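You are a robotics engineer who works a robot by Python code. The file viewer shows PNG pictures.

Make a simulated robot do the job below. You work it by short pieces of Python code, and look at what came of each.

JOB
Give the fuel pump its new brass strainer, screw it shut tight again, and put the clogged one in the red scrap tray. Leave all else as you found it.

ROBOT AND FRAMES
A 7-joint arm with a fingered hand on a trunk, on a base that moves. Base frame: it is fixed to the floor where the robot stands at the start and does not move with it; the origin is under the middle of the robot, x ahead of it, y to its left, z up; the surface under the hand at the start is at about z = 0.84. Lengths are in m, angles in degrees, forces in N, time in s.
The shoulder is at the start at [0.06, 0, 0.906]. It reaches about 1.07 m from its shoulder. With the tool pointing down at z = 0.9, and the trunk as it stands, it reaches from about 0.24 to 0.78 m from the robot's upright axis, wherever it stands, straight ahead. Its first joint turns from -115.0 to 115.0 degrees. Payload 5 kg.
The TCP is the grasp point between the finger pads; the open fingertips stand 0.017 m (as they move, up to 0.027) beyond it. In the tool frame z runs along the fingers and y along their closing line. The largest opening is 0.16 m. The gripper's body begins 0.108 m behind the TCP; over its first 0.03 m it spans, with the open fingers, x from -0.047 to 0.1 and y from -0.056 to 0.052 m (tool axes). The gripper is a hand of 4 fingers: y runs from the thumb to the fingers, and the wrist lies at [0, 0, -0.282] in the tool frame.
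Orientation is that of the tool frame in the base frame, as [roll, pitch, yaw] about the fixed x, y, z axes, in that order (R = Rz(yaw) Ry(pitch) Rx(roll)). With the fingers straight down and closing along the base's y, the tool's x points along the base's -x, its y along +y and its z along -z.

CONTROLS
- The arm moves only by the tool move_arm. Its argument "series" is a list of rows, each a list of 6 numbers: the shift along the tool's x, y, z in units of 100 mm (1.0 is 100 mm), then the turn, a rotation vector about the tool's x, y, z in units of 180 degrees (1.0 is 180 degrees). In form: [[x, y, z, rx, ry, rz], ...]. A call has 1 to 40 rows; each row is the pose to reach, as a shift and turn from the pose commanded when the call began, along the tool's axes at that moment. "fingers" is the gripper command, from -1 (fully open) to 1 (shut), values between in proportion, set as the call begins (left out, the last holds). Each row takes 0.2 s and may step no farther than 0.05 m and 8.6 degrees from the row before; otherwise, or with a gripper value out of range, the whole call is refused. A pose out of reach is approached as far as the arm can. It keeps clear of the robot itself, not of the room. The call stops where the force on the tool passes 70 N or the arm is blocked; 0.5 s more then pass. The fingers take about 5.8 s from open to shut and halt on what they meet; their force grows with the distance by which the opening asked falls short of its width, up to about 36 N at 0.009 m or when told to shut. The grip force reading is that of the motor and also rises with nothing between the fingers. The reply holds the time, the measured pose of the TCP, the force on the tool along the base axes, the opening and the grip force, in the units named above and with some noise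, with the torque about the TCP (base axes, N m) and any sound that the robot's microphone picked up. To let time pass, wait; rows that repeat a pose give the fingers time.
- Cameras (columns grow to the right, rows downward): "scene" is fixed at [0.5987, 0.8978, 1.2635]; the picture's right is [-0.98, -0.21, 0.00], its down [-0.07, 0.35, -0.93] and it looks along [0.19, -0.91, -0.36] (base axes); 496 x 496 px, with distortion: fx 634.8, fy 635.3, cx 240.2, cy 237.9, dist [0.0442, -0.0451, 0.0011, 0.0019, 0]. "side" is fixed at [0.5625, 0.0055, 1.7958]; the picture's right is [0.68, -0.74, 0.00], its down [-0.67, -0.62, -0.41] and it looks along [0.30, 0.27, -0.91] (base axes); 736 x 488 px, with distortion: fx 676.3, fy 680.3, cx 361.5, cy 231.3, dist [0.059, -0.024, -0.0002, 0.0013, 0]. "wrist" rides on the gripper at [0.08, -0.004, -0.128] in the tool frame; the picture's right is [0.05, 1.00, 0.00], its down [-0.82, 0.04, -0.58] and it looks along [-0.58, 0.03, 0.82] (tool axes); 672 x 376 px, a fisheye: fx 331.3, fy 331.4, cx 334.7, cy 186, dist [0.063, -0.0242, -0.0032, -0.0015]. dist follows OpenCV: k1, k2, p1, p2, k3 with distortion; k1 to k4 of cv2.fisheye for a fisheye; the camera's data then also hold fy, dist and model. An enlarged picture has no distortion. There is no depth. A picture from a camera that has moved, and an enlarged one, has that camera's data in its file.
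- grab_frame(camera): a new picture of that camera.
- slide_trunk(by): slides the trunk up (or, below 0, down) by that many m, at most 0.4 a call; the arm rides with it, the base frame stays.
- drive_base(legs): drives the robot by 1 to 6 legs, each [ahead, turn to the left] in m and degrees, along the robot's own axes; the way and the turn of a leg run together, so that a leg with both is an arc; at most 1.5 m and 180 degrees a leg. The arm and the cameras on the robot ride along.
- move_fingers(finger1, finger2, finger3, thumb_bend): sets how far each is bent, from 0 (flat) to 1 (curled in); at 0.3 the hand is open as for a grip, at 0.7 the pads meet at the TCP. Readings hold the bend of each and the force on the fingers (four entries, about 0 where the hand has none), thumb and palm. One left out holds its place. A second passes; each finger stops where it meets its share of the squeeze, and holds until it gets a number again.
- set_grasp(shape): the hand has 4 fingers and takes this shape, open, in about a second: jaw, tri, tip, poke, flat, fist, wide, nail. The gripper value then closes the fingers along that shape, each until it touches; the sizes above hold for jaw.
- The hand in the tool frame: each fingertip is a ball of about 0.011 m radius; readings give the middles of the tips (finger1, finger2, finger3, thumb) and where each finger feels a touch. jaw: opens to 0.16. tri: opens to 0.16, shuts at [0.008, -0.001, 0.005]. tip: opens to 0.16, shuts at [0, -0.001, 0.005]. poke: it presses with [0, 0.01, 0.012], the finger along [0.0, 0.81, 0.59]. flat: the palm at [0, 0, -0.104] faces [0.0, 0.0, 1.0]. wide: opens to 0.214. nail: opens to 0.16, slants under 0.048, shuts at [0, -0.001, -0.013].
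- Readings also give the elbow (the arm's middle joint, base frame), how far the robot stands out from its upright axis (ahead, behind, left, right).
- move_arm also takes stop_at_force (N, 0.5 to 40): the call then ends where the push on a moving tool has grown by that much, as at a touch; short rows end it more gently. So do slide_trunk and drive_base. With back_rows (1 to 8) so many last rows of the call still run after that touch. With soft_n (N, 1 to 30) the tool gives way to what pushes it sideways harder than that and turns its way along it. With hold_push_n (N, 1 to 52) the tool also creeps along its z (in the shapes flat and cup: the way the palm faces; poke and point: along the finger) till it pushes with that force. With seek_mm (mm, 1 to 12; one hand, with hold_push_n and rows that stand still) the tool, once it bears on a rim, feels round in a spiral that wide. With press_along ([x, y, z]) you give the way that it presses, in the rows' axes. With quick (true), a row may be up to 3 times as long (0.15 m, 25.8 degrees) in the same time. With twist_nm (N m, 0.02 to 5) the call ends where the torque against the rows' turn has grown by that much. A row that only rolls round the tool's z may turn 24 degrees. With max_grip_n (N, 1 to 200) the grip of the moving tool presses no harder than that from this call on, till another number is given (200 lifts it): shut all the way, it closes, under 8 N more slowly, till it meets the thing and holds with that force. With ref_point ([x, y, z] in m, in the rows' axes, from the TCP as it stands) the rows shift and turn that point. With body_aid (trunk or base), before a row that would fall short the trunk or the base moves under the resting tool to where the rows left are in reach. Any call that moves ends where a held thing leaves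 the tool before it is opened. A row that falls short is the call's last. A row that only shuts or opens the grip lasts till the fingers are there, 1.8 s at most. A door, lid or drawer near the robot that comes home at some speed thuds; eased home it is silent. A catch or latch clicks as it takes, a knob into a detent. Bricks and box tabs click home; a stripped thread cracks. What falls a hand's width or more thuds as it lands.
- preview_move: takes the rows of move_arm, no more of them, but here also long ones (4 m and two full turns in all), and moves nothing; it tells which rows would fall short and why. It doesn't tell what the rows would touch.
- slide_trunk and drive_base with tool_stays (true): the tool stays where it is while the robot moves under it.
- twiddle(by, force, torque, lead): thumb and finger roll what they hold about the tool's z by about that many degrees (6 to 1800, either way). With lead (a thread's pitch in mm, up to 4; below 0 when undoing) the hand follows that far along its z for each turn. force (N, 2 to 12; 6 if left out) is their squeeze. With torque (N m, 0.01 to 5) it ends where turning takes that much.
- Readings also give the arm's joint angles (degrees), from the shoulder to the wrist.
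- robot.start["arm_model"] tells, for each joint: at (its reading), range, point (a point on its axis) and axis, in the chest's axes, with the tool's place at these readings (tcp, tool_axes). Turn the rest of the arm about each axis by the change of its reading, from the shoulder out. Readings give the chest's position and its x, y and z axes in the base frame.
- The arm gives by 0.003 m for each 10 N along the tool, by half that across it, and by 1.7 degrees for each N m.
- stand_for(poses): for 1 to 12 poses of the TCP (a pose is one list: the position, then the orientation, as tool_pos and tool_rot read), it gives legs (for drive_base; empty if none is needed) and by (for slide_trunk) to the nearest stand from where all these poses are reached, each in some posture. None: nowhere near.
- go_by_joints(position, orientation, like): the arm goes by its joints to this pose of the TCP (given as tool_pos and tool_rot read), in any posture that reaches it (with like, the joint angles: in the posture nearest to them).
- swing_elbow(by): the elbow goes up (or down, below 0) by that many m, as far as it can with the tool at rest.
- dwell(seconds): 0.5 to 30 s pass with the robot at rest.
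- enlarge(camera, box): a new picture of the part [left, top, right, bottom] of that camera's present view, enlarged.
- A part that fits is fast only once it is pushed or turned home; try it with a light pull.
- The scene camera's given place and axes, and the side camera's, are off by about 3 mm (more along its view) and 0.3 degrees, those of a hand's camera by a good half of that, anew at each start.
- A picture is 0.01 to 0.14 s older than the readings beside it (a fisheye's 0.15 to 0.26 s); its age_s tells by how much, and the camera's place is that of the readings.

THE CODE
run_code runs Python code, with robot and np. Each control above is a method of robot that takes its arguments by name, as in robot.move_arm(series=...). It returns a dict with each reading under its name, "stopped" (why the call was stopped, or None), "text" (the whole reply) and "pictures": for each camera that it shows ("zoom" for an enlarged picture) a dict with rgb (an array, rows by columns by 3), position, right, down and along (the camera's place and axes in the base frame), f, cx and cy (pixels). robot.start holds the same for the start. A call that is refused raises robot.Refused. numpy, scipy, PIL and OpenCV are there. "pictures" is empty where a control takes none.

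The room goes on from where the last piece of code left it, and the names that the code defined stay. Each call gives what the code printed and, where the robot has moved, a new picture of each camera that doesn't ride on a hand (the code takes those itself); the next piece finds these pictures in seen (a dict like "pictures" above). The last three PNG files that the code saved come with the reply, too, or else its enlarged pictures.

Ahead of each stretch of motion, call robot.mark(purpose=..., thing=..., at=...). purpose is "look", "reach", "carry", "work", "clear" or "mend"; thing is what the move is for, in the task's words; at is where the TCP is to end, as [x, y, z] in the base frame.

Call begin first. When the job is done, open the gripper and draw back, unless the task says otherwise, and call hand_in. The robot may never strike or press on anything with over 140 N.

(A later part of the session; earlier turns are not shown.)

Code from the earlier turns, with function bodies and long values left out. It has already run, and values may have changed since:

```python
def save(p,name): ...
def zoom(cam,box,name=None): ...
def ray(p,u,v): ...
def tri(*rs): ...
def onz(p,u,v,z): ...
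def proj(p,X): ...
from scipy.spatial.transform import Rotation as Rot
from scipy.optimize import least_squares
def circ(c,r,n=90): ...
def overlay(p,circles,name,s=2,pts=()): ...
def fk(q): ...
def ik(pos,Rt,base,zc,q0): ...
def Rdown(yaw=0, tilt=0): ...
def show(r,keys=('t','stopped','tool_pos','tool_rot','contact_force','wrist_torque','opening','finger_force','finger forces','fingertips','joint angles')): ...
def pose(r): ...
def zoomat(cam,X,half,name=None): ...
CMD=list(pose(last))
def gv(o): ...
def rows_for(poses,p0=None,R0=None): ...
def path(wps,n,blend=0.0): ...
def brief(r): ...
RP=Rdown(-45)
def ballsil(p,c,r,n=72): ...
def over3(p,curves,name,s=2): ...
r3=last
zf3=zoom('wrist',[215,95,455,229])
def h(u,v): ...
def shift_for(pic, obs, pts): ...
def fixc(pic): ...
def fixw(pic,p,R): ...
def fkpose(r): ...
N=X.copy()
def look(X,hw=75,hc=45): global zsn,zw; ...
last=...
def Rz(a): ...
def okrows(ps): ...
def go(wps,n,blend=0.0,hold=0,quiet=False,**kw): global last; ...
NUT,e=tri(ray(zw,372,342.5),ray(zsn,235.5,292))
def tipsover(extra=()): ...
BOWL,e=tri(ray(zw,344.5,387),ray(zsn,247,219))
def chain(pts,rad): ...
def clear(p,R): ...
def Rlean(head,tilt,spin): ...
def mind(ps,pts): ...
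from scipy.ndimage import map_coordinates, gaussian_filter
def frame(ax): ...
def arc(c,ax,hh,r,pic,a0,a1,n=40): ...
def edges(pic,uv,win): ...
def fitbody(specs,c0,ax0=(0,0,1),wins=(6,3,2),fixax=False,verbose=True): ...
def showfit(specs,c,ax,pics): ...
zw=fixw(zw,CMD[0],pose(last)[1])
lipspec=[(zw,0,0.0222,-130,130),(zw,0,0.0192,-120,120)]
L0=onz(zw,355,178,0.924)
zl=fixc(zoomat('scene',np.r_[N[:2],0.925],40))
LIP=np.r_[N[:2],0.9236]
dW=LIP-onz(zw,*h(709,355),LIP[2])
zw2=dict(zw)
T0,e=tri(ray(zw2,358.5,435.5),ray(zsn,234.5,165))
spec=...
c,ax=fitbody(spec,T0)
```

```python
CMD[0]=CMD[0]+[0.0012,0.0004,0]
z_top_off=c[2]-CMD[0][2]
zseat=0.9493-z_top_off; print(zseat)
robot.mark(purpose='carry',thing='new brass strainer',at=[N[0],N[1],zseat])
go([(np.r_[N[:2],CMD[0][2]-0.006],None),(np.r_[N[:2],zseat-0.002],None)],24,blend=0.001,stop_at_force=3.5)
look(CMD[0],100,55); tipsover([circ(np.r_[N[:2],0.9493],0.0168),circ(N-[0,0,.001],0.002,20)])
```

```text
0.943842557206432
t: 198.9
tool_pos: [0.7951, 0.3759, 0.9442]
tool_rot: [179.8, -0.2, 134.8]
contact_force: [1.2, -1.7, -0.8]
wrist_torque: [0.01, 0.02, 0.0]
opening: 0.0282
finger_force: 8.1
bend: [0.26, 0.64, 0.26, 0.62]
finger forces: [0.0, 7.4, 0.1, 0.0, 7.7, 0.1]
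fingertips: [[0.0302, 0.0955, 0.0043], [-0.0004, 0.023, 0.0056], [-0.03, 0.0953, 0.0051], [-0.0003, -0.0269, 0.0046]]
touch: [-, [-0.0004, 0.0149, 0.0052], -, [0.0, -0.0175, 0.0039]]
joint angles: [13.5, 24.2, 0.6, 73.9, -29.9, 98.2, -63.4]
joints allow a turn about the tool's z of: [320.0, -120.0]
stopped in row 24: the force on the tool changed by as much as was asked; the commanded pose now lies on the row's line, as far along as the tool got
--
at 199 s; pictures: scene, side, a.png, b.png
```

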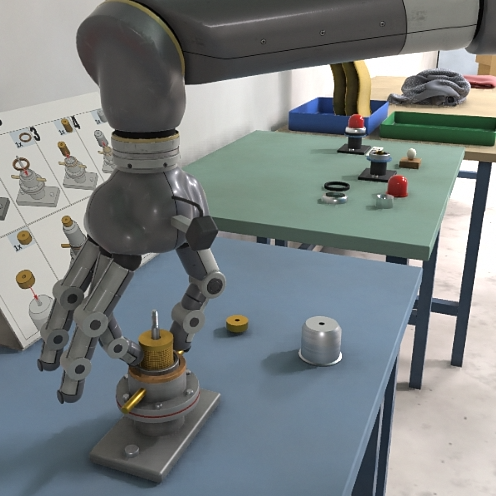

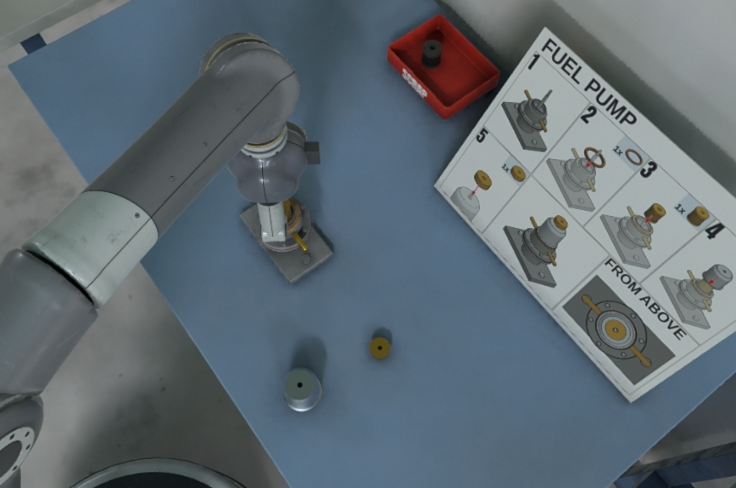

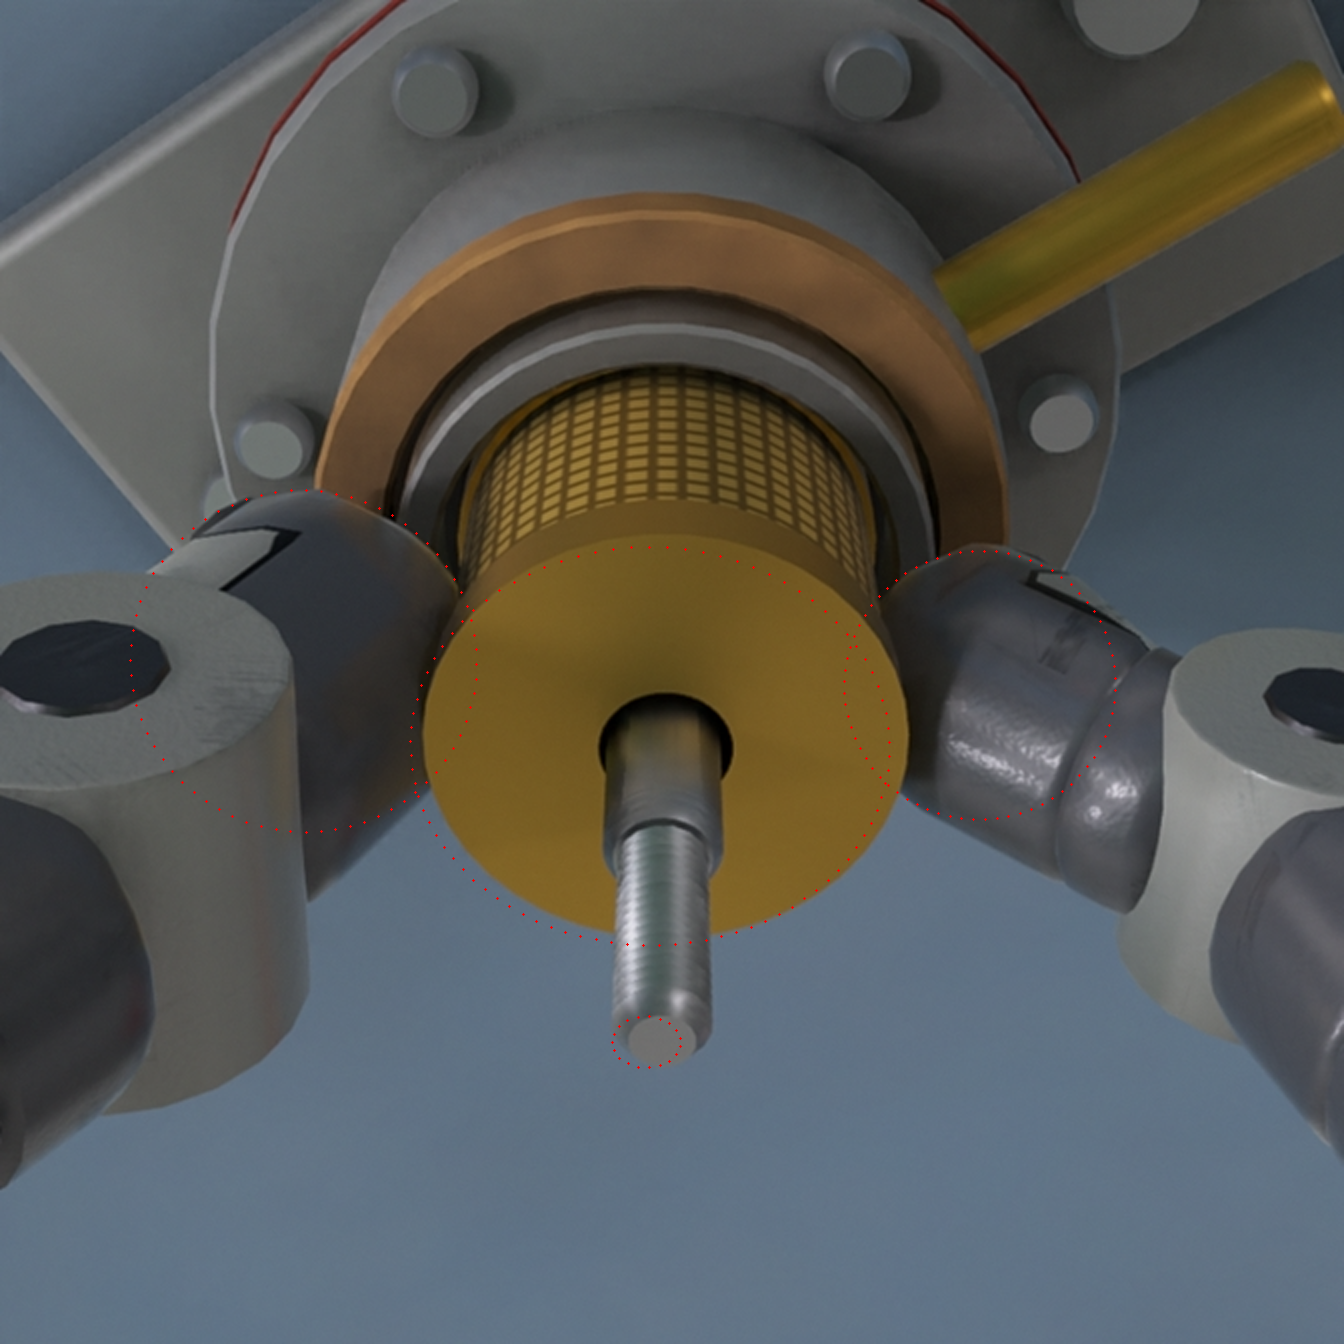

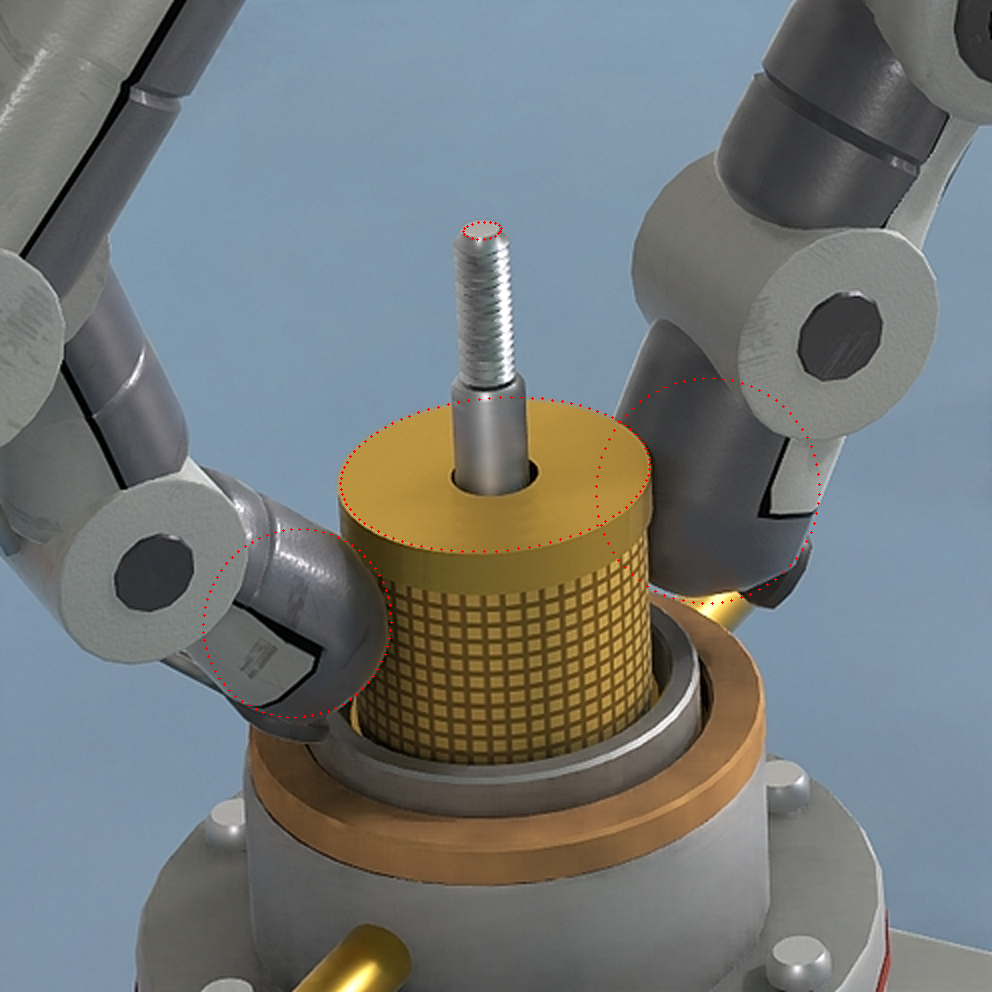

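```python
CMD[0]=CMD[0]+CMD[1]@[-0.0004,-0.0009,0]
robot.mark(purpose='clear',thing='new brass strainer',at=list(CMD[0]))
go([(CMD[0]+[0,0,0.0005],None)],2,fingers=gv(0.066),quiet=True)
robot.mark(purpose='reach',thing='bowl of the fuel pump',at=[BOWL[0],BOWL[1],0.8745])
G=np.r_[BOWL[:2],0.8745]
go([(np.r_[N[:2],1.035],RP),([0.66,0.21,1.01],RP),(np.r_[G[:2],0.95],RP),(G,RP)],24,blend=0.015,hold=2)
look(CMD[0],115,45); tipsover([circ(np.r_[BOWL[:2],0.884],0.0198)])
zchk=fixc(zoomat('scene',N-[0,0,0.04],45,'c.png'))
```

```text
t: 205.9
tool_pos: [0.645, 0.1905, 0.8746]
tool_rot: [-179.9, -0.1, 134.9]
contact_force: [0.7, 0.1, 0.0]
mean force: [0.12, -0.14, -0.26]
wrist_torque: [-0.01, -0.02, -0.03]
opening: 0.065
finger_force: 0.0
bend: [0.02, 0.54, 0.02, 0.54]
finger forces: [0.1, 0.0, 0.0, 0.0, 0.1, 0.0]
fingertips: [[0.03, 0.1229, -0.0127], [-0.0001, 0.0432, 0.0065], [-0.0302, 0.1235, -0.0153], [0.0005, -0.0447, 0.0038]]
joint angles: [25.4, 3.4, -8.4, 112.1, -21.0, 76.3, -75.8]
joints allow a turn about the tool's z of: [250.0, -90.0]
--
at 206 s; pictures: scene, side, a.png, b.png, c.png
```

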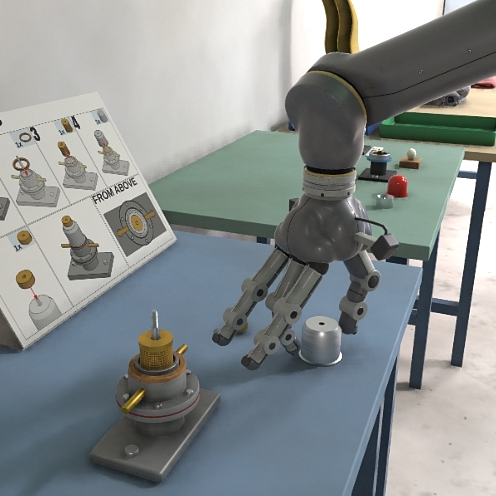

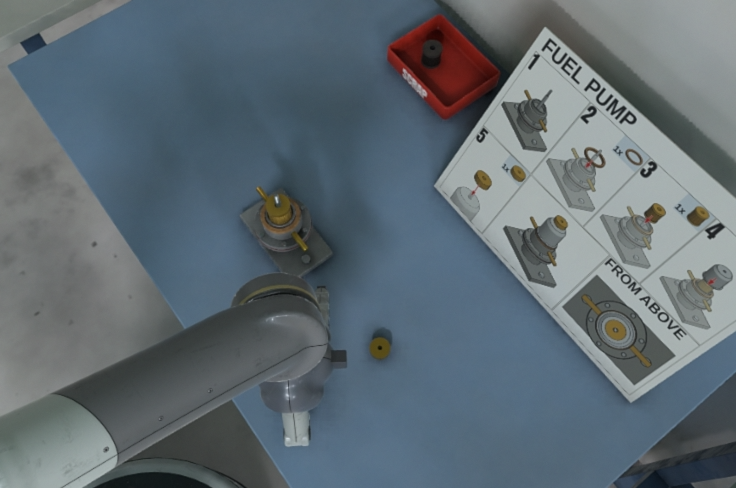

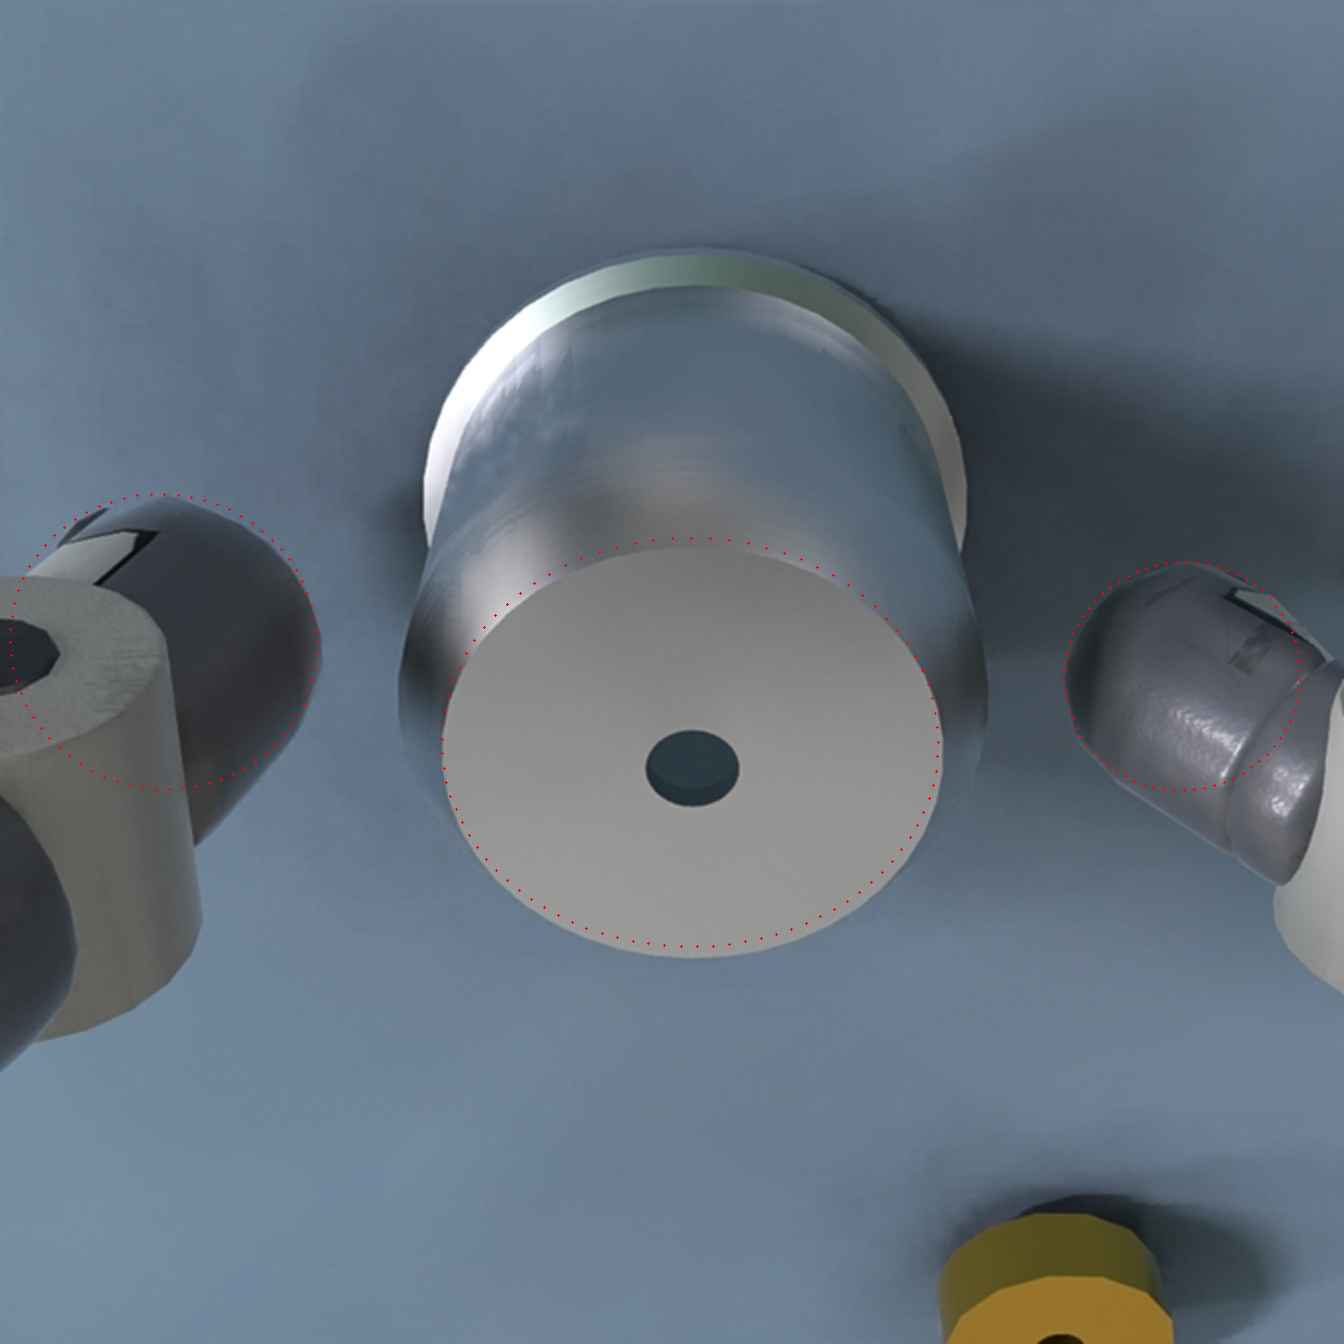

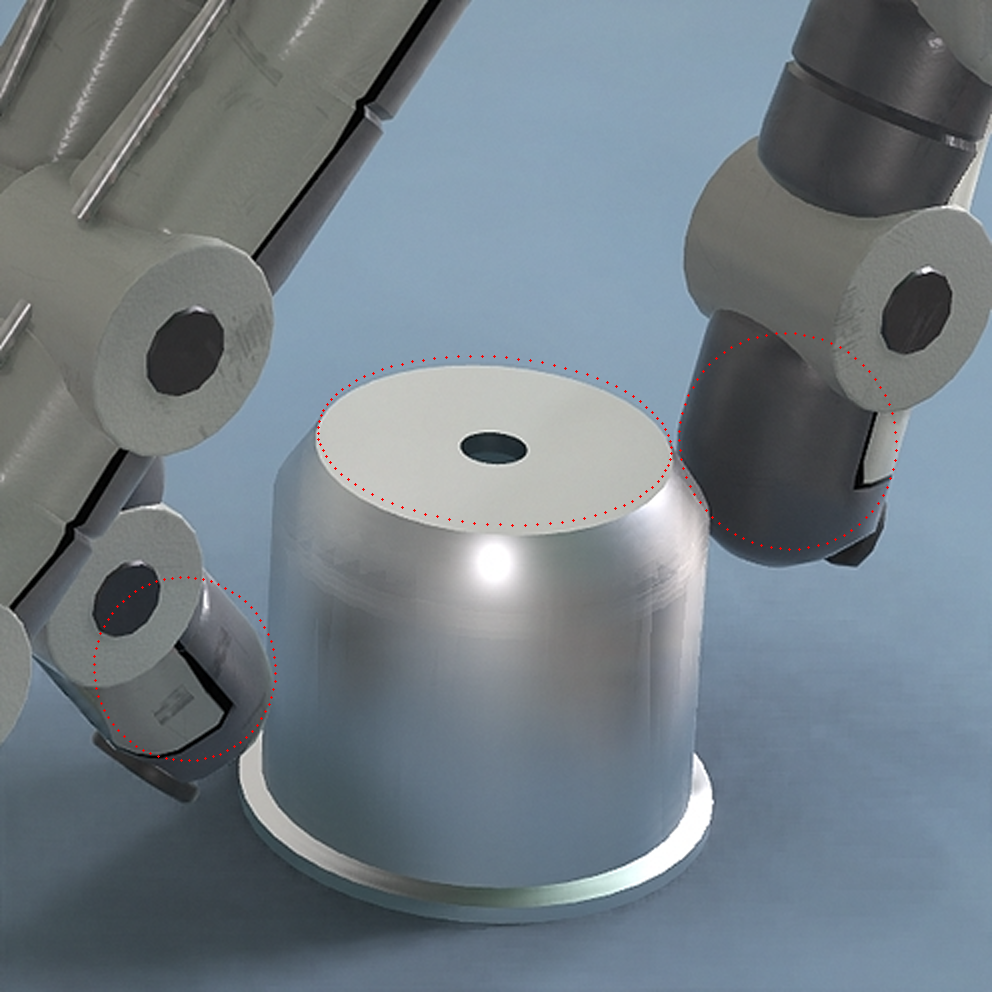

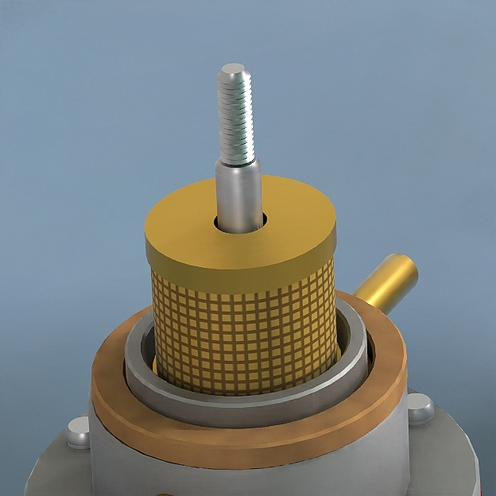

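```python
go([(CMD[0]+CMD[1]@[-0.0005,0,0],None)],2,hold=4,fingers=1,max_grip_n=8)
robot.mark(purpose='carry',thing='bowl of the fuel pump',at=[N[0],N[1],0.955])
if last['finger_force']>5:
    go([(np.r_[CMD[0][:2],0.96],RP),([0.69,0.245,1.045],RP),(np.r_[N[:2],1.045],RP),(np.r_[N[:2],0.981],RP)],26,blend=0.012,hold=2)
    look(N,115,55)
```

```text
t: 208.4
tool_pos: [0.645, 0.1904, 0.8745]
tool_rot: [-179.9, 0.0, 134.9]
contact_force: [-0.3, 0.1, 0.0]
mean force: [0.15, -0.07, -0.03]
wrist_torque: [0.02, -0.02, 0.0]
opening: 0.0472
finger_force: 7.7
bend: [0.26, 0.58, 0.25, 0.58]
finger forces: [0.0, 7.3, 0.1, 0.1, 7.2, 0.0]
fingertips: [[0.0301, 0.0953, 0.0037], [0.0007, 0.0334, 0.006], [-0.03, 0.0976, 0.0023], [-0.0001, -0.0382, 0.0033]]
touch: [-, [0.0003, 0.0263, 0.0057], -, [0.0004, -0.0259, 0.0039]]
joint angles: [25.4, 3.4, -8.4, 112.1, -21.0, 76.2, -75.8]
joints allow a turn about the tool's z of: [250.0, -90.0]
--
t: 214.2
tool_pos: [0.7953, 0.375, 0.9804]
tool_rot: [-179.9, 0.0, 134.9]
contact_force: [0.1, 0.6, 0.0]
mean force: [-0.31, -0.11, -0.22]
wrist_torque: [-0.01, -0.01, 0.01]
opening: 0.0472
finger_force: 7.9
bend: [0.27, 0.58, 0.27, 0.58]
finger forces: [0.0, 7.2, 0.0, 0.0, 7.2, 0.0]
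fingertips: [[0.0304, 0.0951, 0.0053], [0.0007, 0.0334, 0.006], [-0.0303, 0.0935, 0.0037], [-0.0001, -0.0382, 0.0033]]
touch: [-, [-0.0007, 0.0266, 0.0062], -, [0.0014, -0.0267, 0.004]]
joint angles: [12.5, 24.4, -0.6, 68.4, -33.3, 105.8, -67.1]
joints allow a turn about the tool's z of: [310.0, -110.0]
--
at 214 s; pictures: scene, side, a.png, b.png
```

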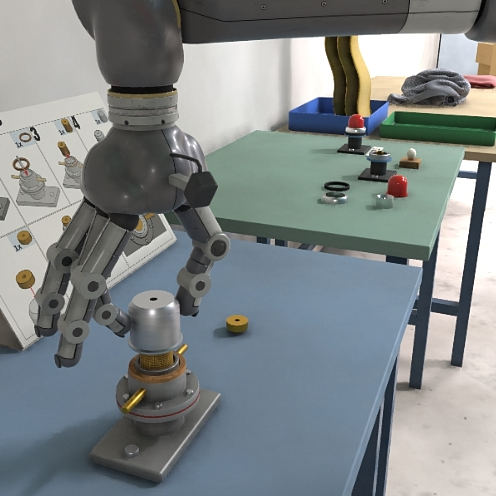

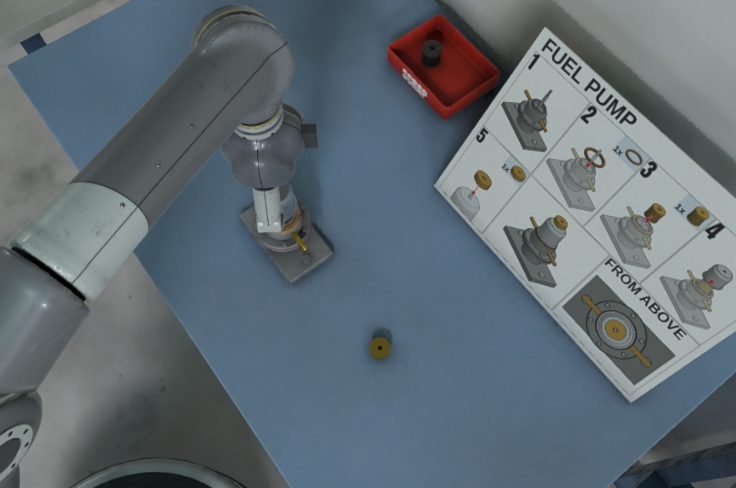

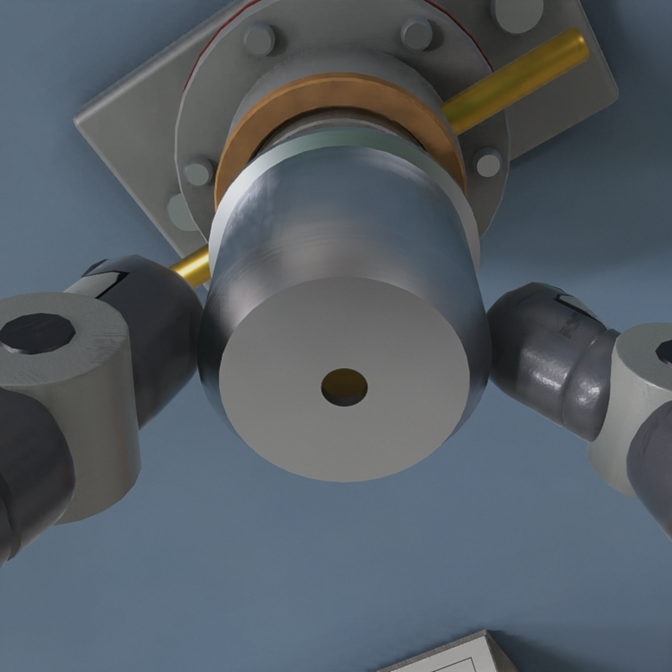

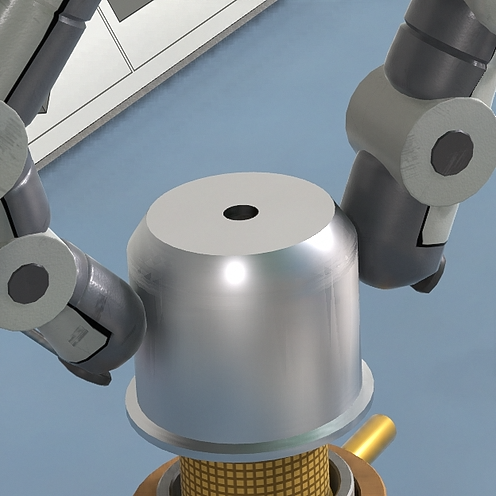

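```python
zr=fixw(zf3,*pose(r3))
BT=[]
for a,b_ in (((434,266),(867,681)),((541,37),(889,925)),((925,254),(100,982))):
    X_,e=tri(ray(zr,*h(*a)),ray(zl,*h(*b_))); print(X_,np.round(e,5),np.linalg.norm((X_-N)[:2])); BT.append(X_)
print('mid of opposite bolts',(BT[0]+BT[2])/2-N)
def relocate(pic,obs,rotw=0.15):
    # small shift and turn of the hand that puts the bolts on their pixels
    def mk(x):
        q=dict(pic); dR=Rot.from_rotvec(np.radians(x[3:])).as_matrix()
        q['position']=CMD[0]+x[:3]/1000+dR@(pic['position']-CMD[0])
        for k in('right','down','along'): q[k]=dR@pic[k]
        return q
    def f(x): return np.r_[np.concatenate([(proj(mk(x),X_)[0]-uv)/0.7 for X_,uv in obs]),x[:3]/1.0,x[3:]/rotw]
    s=least_squares(f,np.zeros(6)); print('hand shift mm/deg',s.x.round(2),'res',s.fun[:-6].round(1)); return mk(s.x),s.x
zw=fixw(zw,CMD[0],pose(last)[1])
zw2,dx=relocate(zw,[(BT[0],(196.5,173.5)),(BT[1],(259,41)),(BT[2],(488,165))],0.07)
T0,e=tri(ray(zw2,344.5,387),ray(zsn,241,212.5)); print('hole',T0,e,(T0-N)*1000)
spec=[(zw2,0,0.0199,-175,175),(zw2,0,0.00375,-175,175),(zsn,0,0.0199,-175,175),(zsn,0,0.00375,-175,175)]
c,ax=fitbody(spec,T0,wins=(3,2)); print(c,np.degrees(ax[:2]),(c-N)*1000)
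showfit(spec+[(zw2,-0.0445,0.027,-80,80),(zsn,-0.0445,0.027,-100,100)],c,ax,[(zw2,'a.png'),(zsn,'b.png')])
```

```text
[0.7714 0.347  0.8968] [0. 0.] 0.035849209240996924
[0.7596 0.3806 0.8967] [0.0001 0.0001] 0.03576346426708126
[0.8185 0.4015 0.8969] [0.0003 0.0003] 0.036164626313297935
mid of opposite bolts [ 0.0001  0.0001 -0.0832]
hand shift mm/deg [-0.65  1.19  0.26  0.02 -0.01 -0.03] res [ 0.5 -1.3 -0.9 -0.3  0.5  1.4]
hole [0.7946 0.3756 0.9919] [np.float64(7.940339586934561e-06), np.float64(7.940339587272399e-06)] [-0.2212  1.4343 11.8719]
res [(0.12, 0.25), (0.24, 0.26), (-0.01, 0.27), (0.24, 0.49)]
[0.7946 0.3755 0.9919] [0.1262 0.0193] [-0.169   1.3082 11.8253]
at 214 s; pictures: a.png, b.png
```

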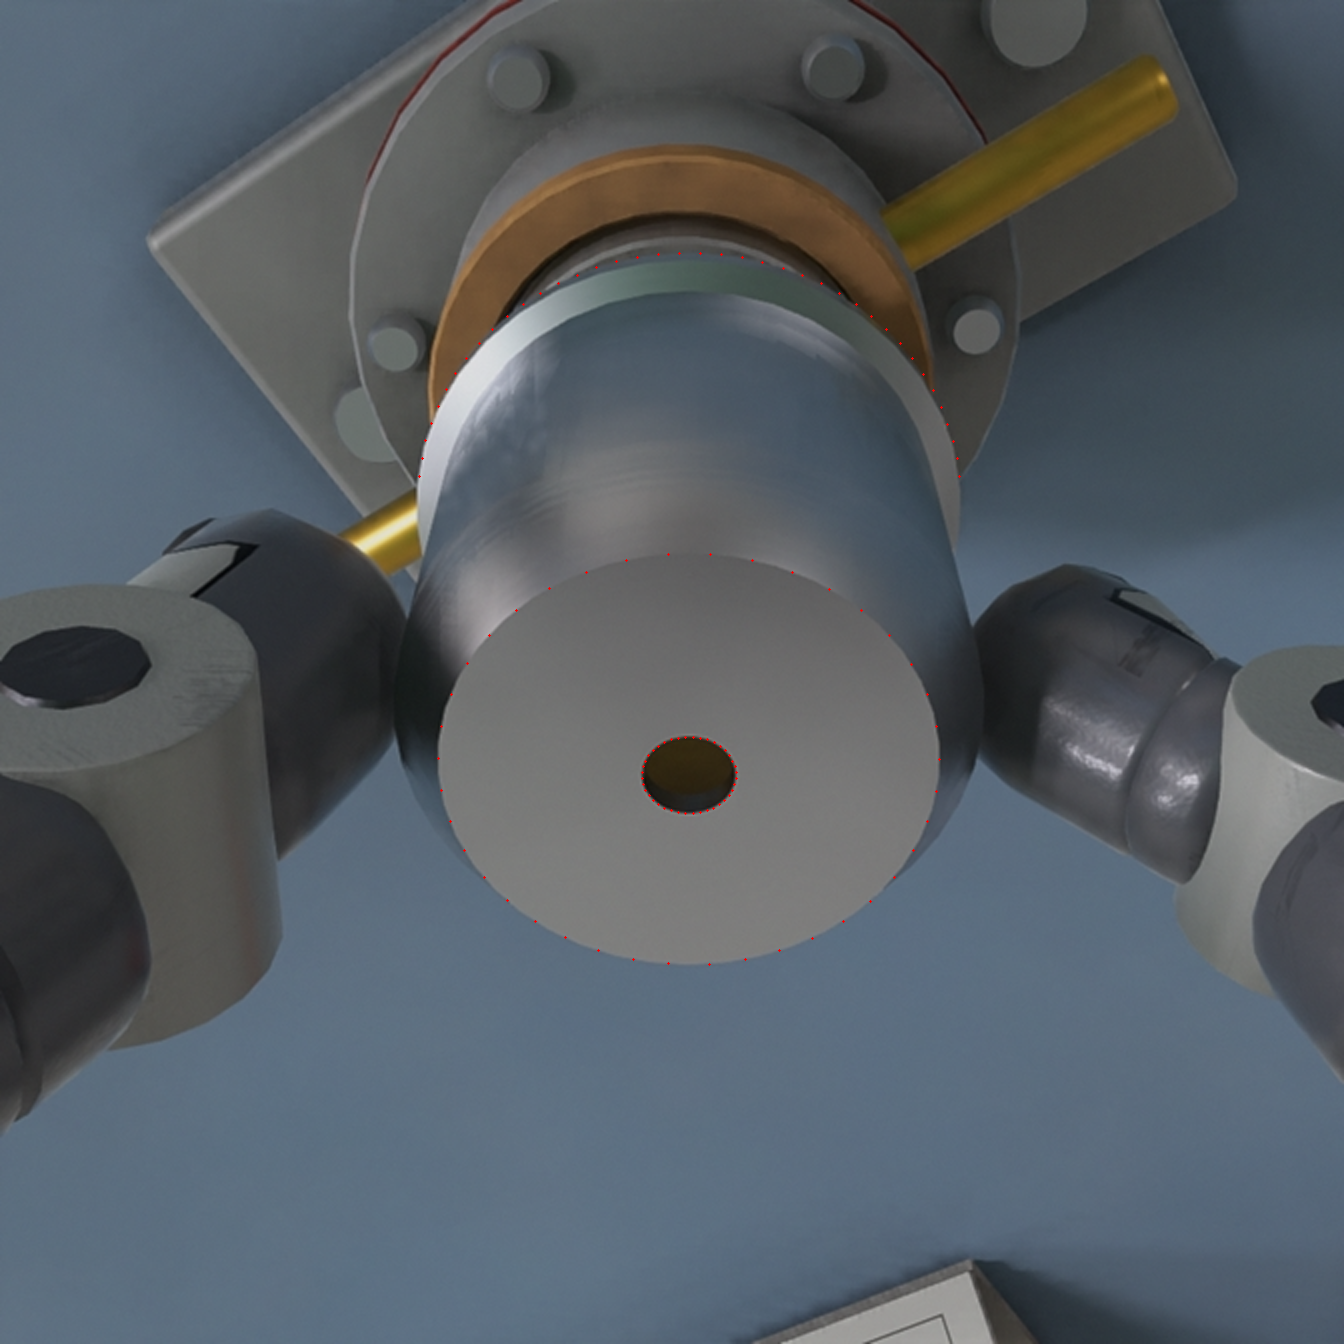

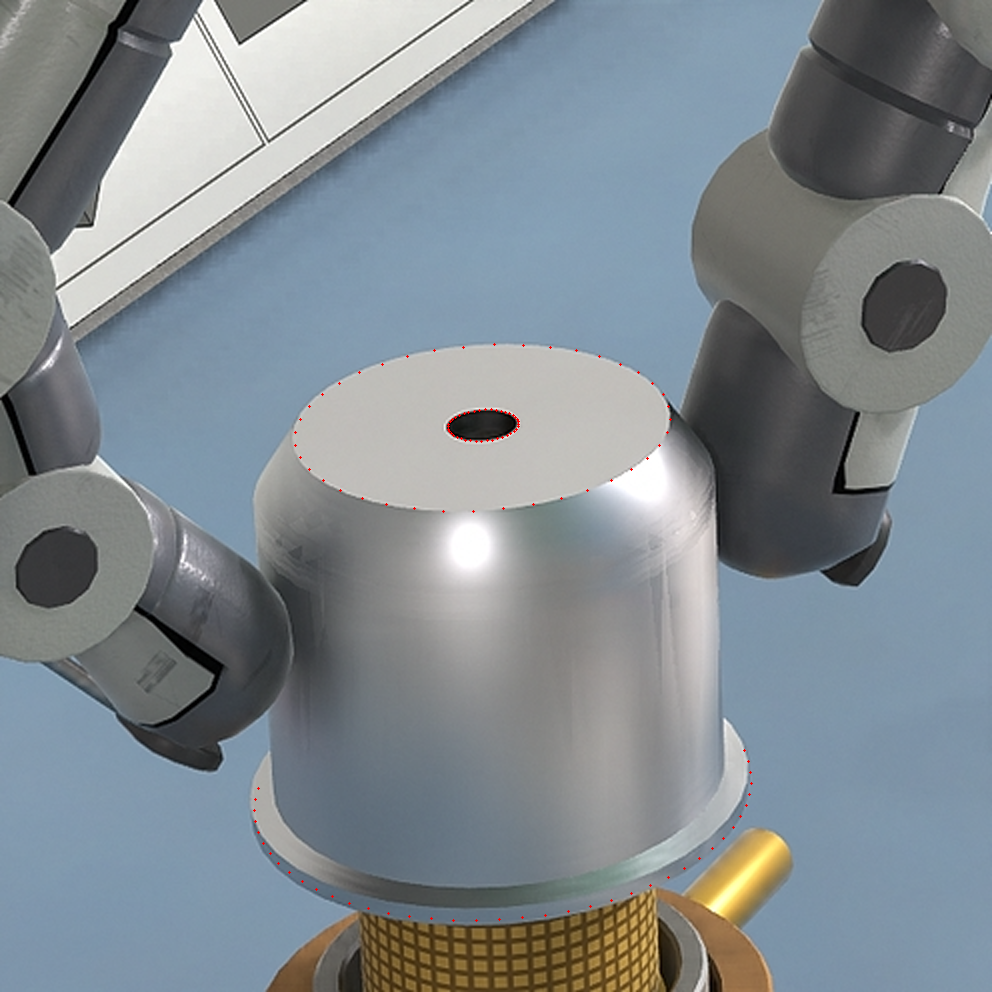

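```python
CMD[0]=CMD[0]+dx[:3]/1000
d=np.r_[(N-c)[:2],0]; zs_=CMD[0][2]+(0.965-c[2])
go([(CMD[0]+d-[0,0,0.005],None),(np.r_[(CMD[0]+d)[:2],zs_-0.0025],None)],14,blend=0.001,stop_at_force=4)
look(CMD[0]+[0,0,0.005],115,55); tipsover([circ(np.r_[N[:2],0.965],0.0199),circ(N-[0,0,.001],0.002,20)])
```

```text
t: 217.7
tool_pos: [0.7962, 0.3738, 0.9526]
tool_rot: [-179.9, 0.0, 134.9]
contact_force: [0.0, -0.4, 1.3]
wrist_torque: [-0.04, 0.01, 0.01]
opening: 0.0473
finger_force: 7.2
bend: [0.27, 0.58, 0.27, 0.58]
finger forces: [0.1, 8.0, 0.0, 0.0, 7.8, 0.0]
fingertips: [[0.0304, 0.0951, 0.0053], [0.0007, 0.0334, 0.006], [-0.0303, 0.0935, 0.0037], [-0.0004, -0.0353, 0.0044]]
touch: [-, [-0.0001, 0.0256, 0.005], -, [0.0013, -0.0261, 0.0035]]
joint angles: [12.8, 24.3, -0.4, 72.4, -30.8, 100.4, -64.7]
joints allow a turn about the tool's z of: [320.0, -110.0]
stopped in row 14: the force on the tool changed by as much as was asked; the commanded pose now lies on the row's line, as far along as the tool got
--
at 218 s; pictures: scene, side, a.png, b.png
```

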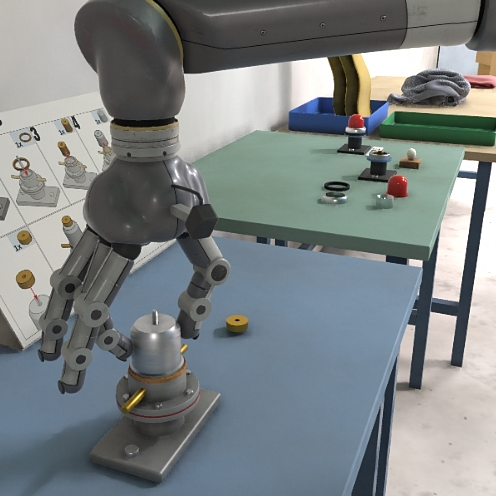

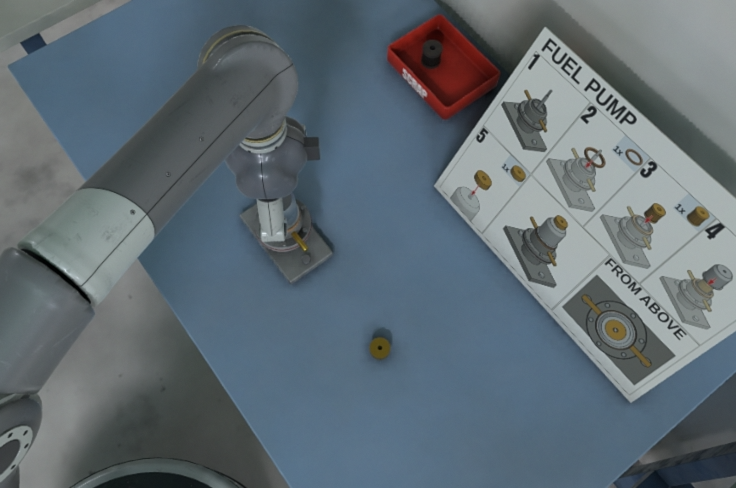

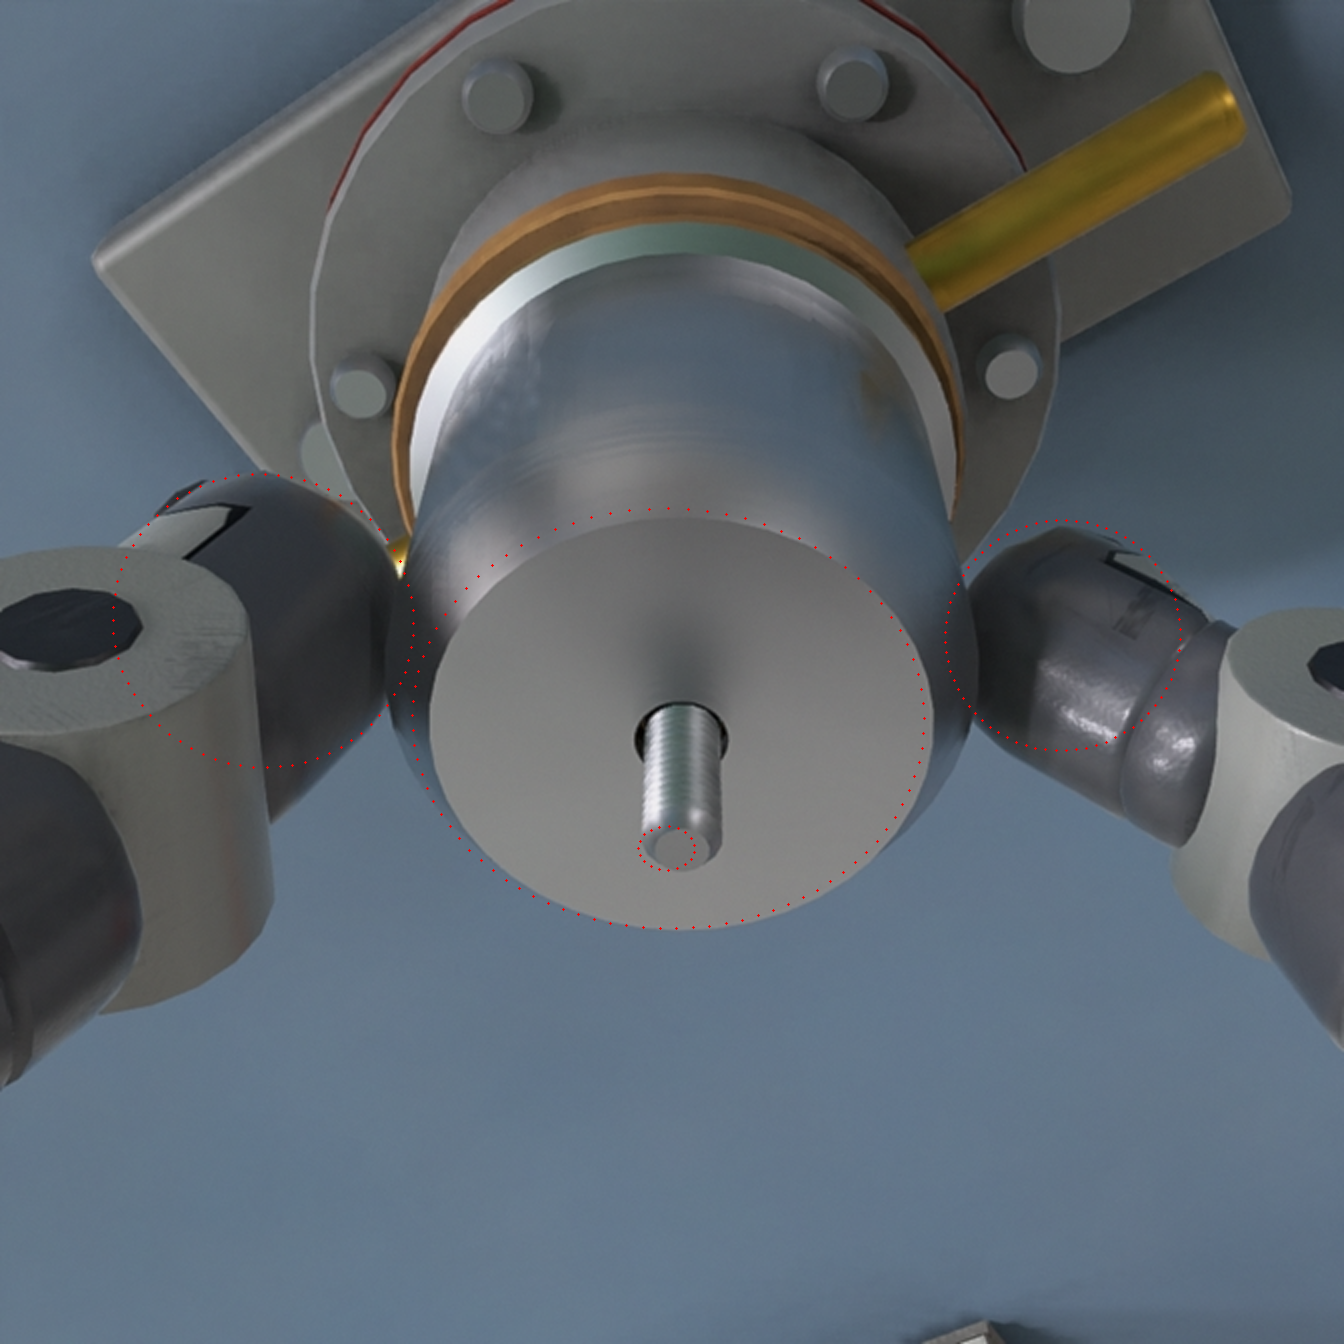

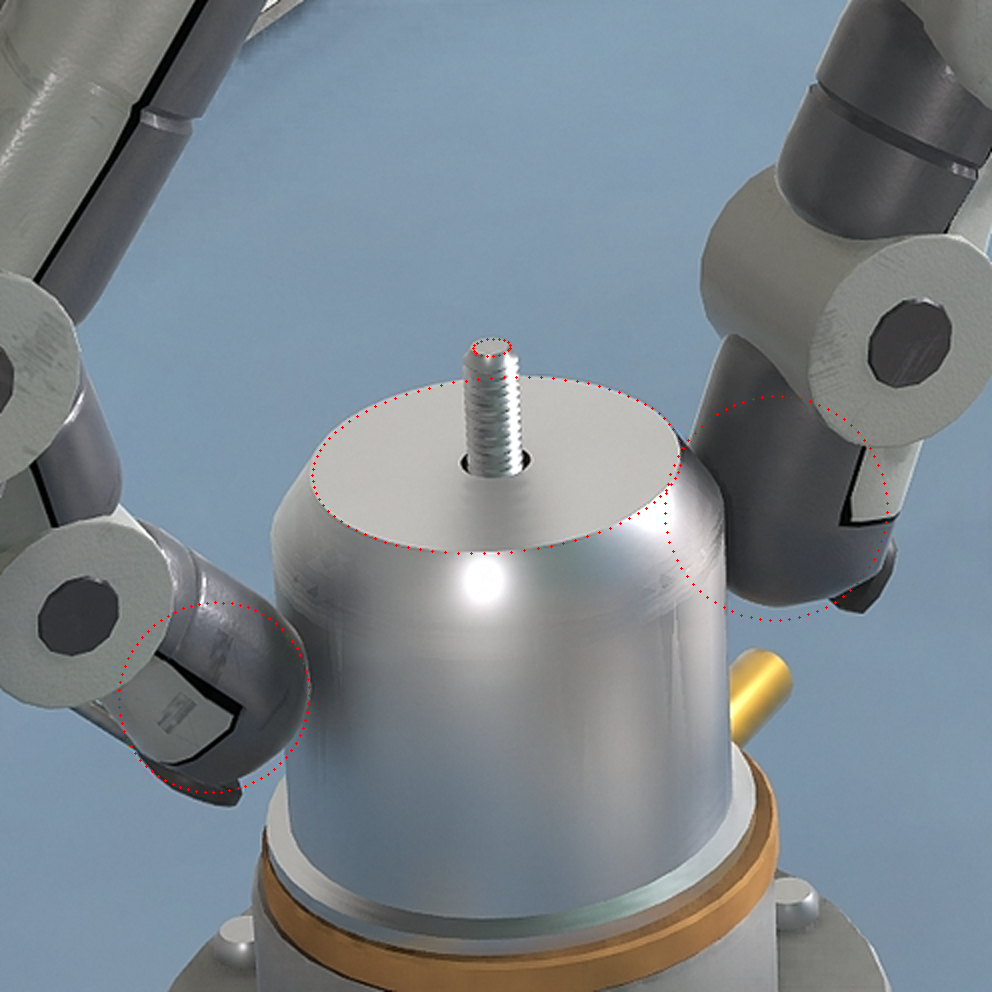

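```python
zw2,dx=relocate(fixw(zw,CMD[0],pose(last)[1]),[(BT[0],h(360,393)),(BT[1],h(497,105)),(BT[2],h(1011,373)),(N-[0,0,0.001],h(682,849))],0.07)
CMD[0]=CMD[0]+dx[:3]/1000; print(CMD[0])
robot.mark(purpose='clear',thing='bowl of the fuel pump',at=list(CMD[0]))
go([(CMD[0]+[0,0,0.0005],None)],2,fingers=gv(0.062),quiet=True)
go([(np.r_[N[:2],0.995],RP)],4,quiet=True)
robot.mark(purpose='reach',thing='nut of the fuel pump',at=[NUT[0],NUT[1],0.860])
go([([N[0],N[1]-0.005,1.022],RP),([0.765,0.17,1.005],RP),(np.r_[NUT[:2],0.94],RP),(np.r_[NUT[:2],0.866],RP)],22,blend=0.015,hold=2,fingers=gv(0.04))
look(CMD[0],75,35); tipsover([circ(np.r_[NUT[:2],0.855],0.015),circ(np.r_[NUT[:2],0.855],0.0033,30)])
zchk=fixc(zoomat('scene',N-[0,0,0.04],45,'c.png'))
```

```text
hand shift mm/deg [-2.06  0.39  2.08  0.04 -0.02 -0.08] res [ 0.3 -1.1 -0.5 -1.7  0.2  2.6 -0.1  0.2]
[0.7941 0.3742 0.9547]
t: 225.5
tool_pos: [0.7625, 0.1488, 0.8647]
tool_rot: [-179.9, -0.1, 134.9]
contact_force: [-0.1, -0.4, 0.0]
mean force: [0.03, -0.13, -0.44]
wrist_torque: [-0.02, 0.01, 0.0]
opening: 0.0393
finger_force: 0.0
bend: [0.02, 0.6, 0.02, 0.6]
finger forces: [0.0, 0.0, 0.1, 0.0, 0.1, 0.0]
fingertips: [[0.0306, 0.1255, -0.0149], [0.0001, 0.0301, 0.0066], [-0.0303, 0.1216, -0.0135], [0.0001, -0.0326, 0.0042]]
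joint angles: [30.6, 21.2, -6.4, 90.1, -20.9, 81.6, -81.4]
joints allow a turn about the tool's z of: [350.0, -100.0]
--
at 226 s; pictures: scene, side, a.png, b.png, c.png
```

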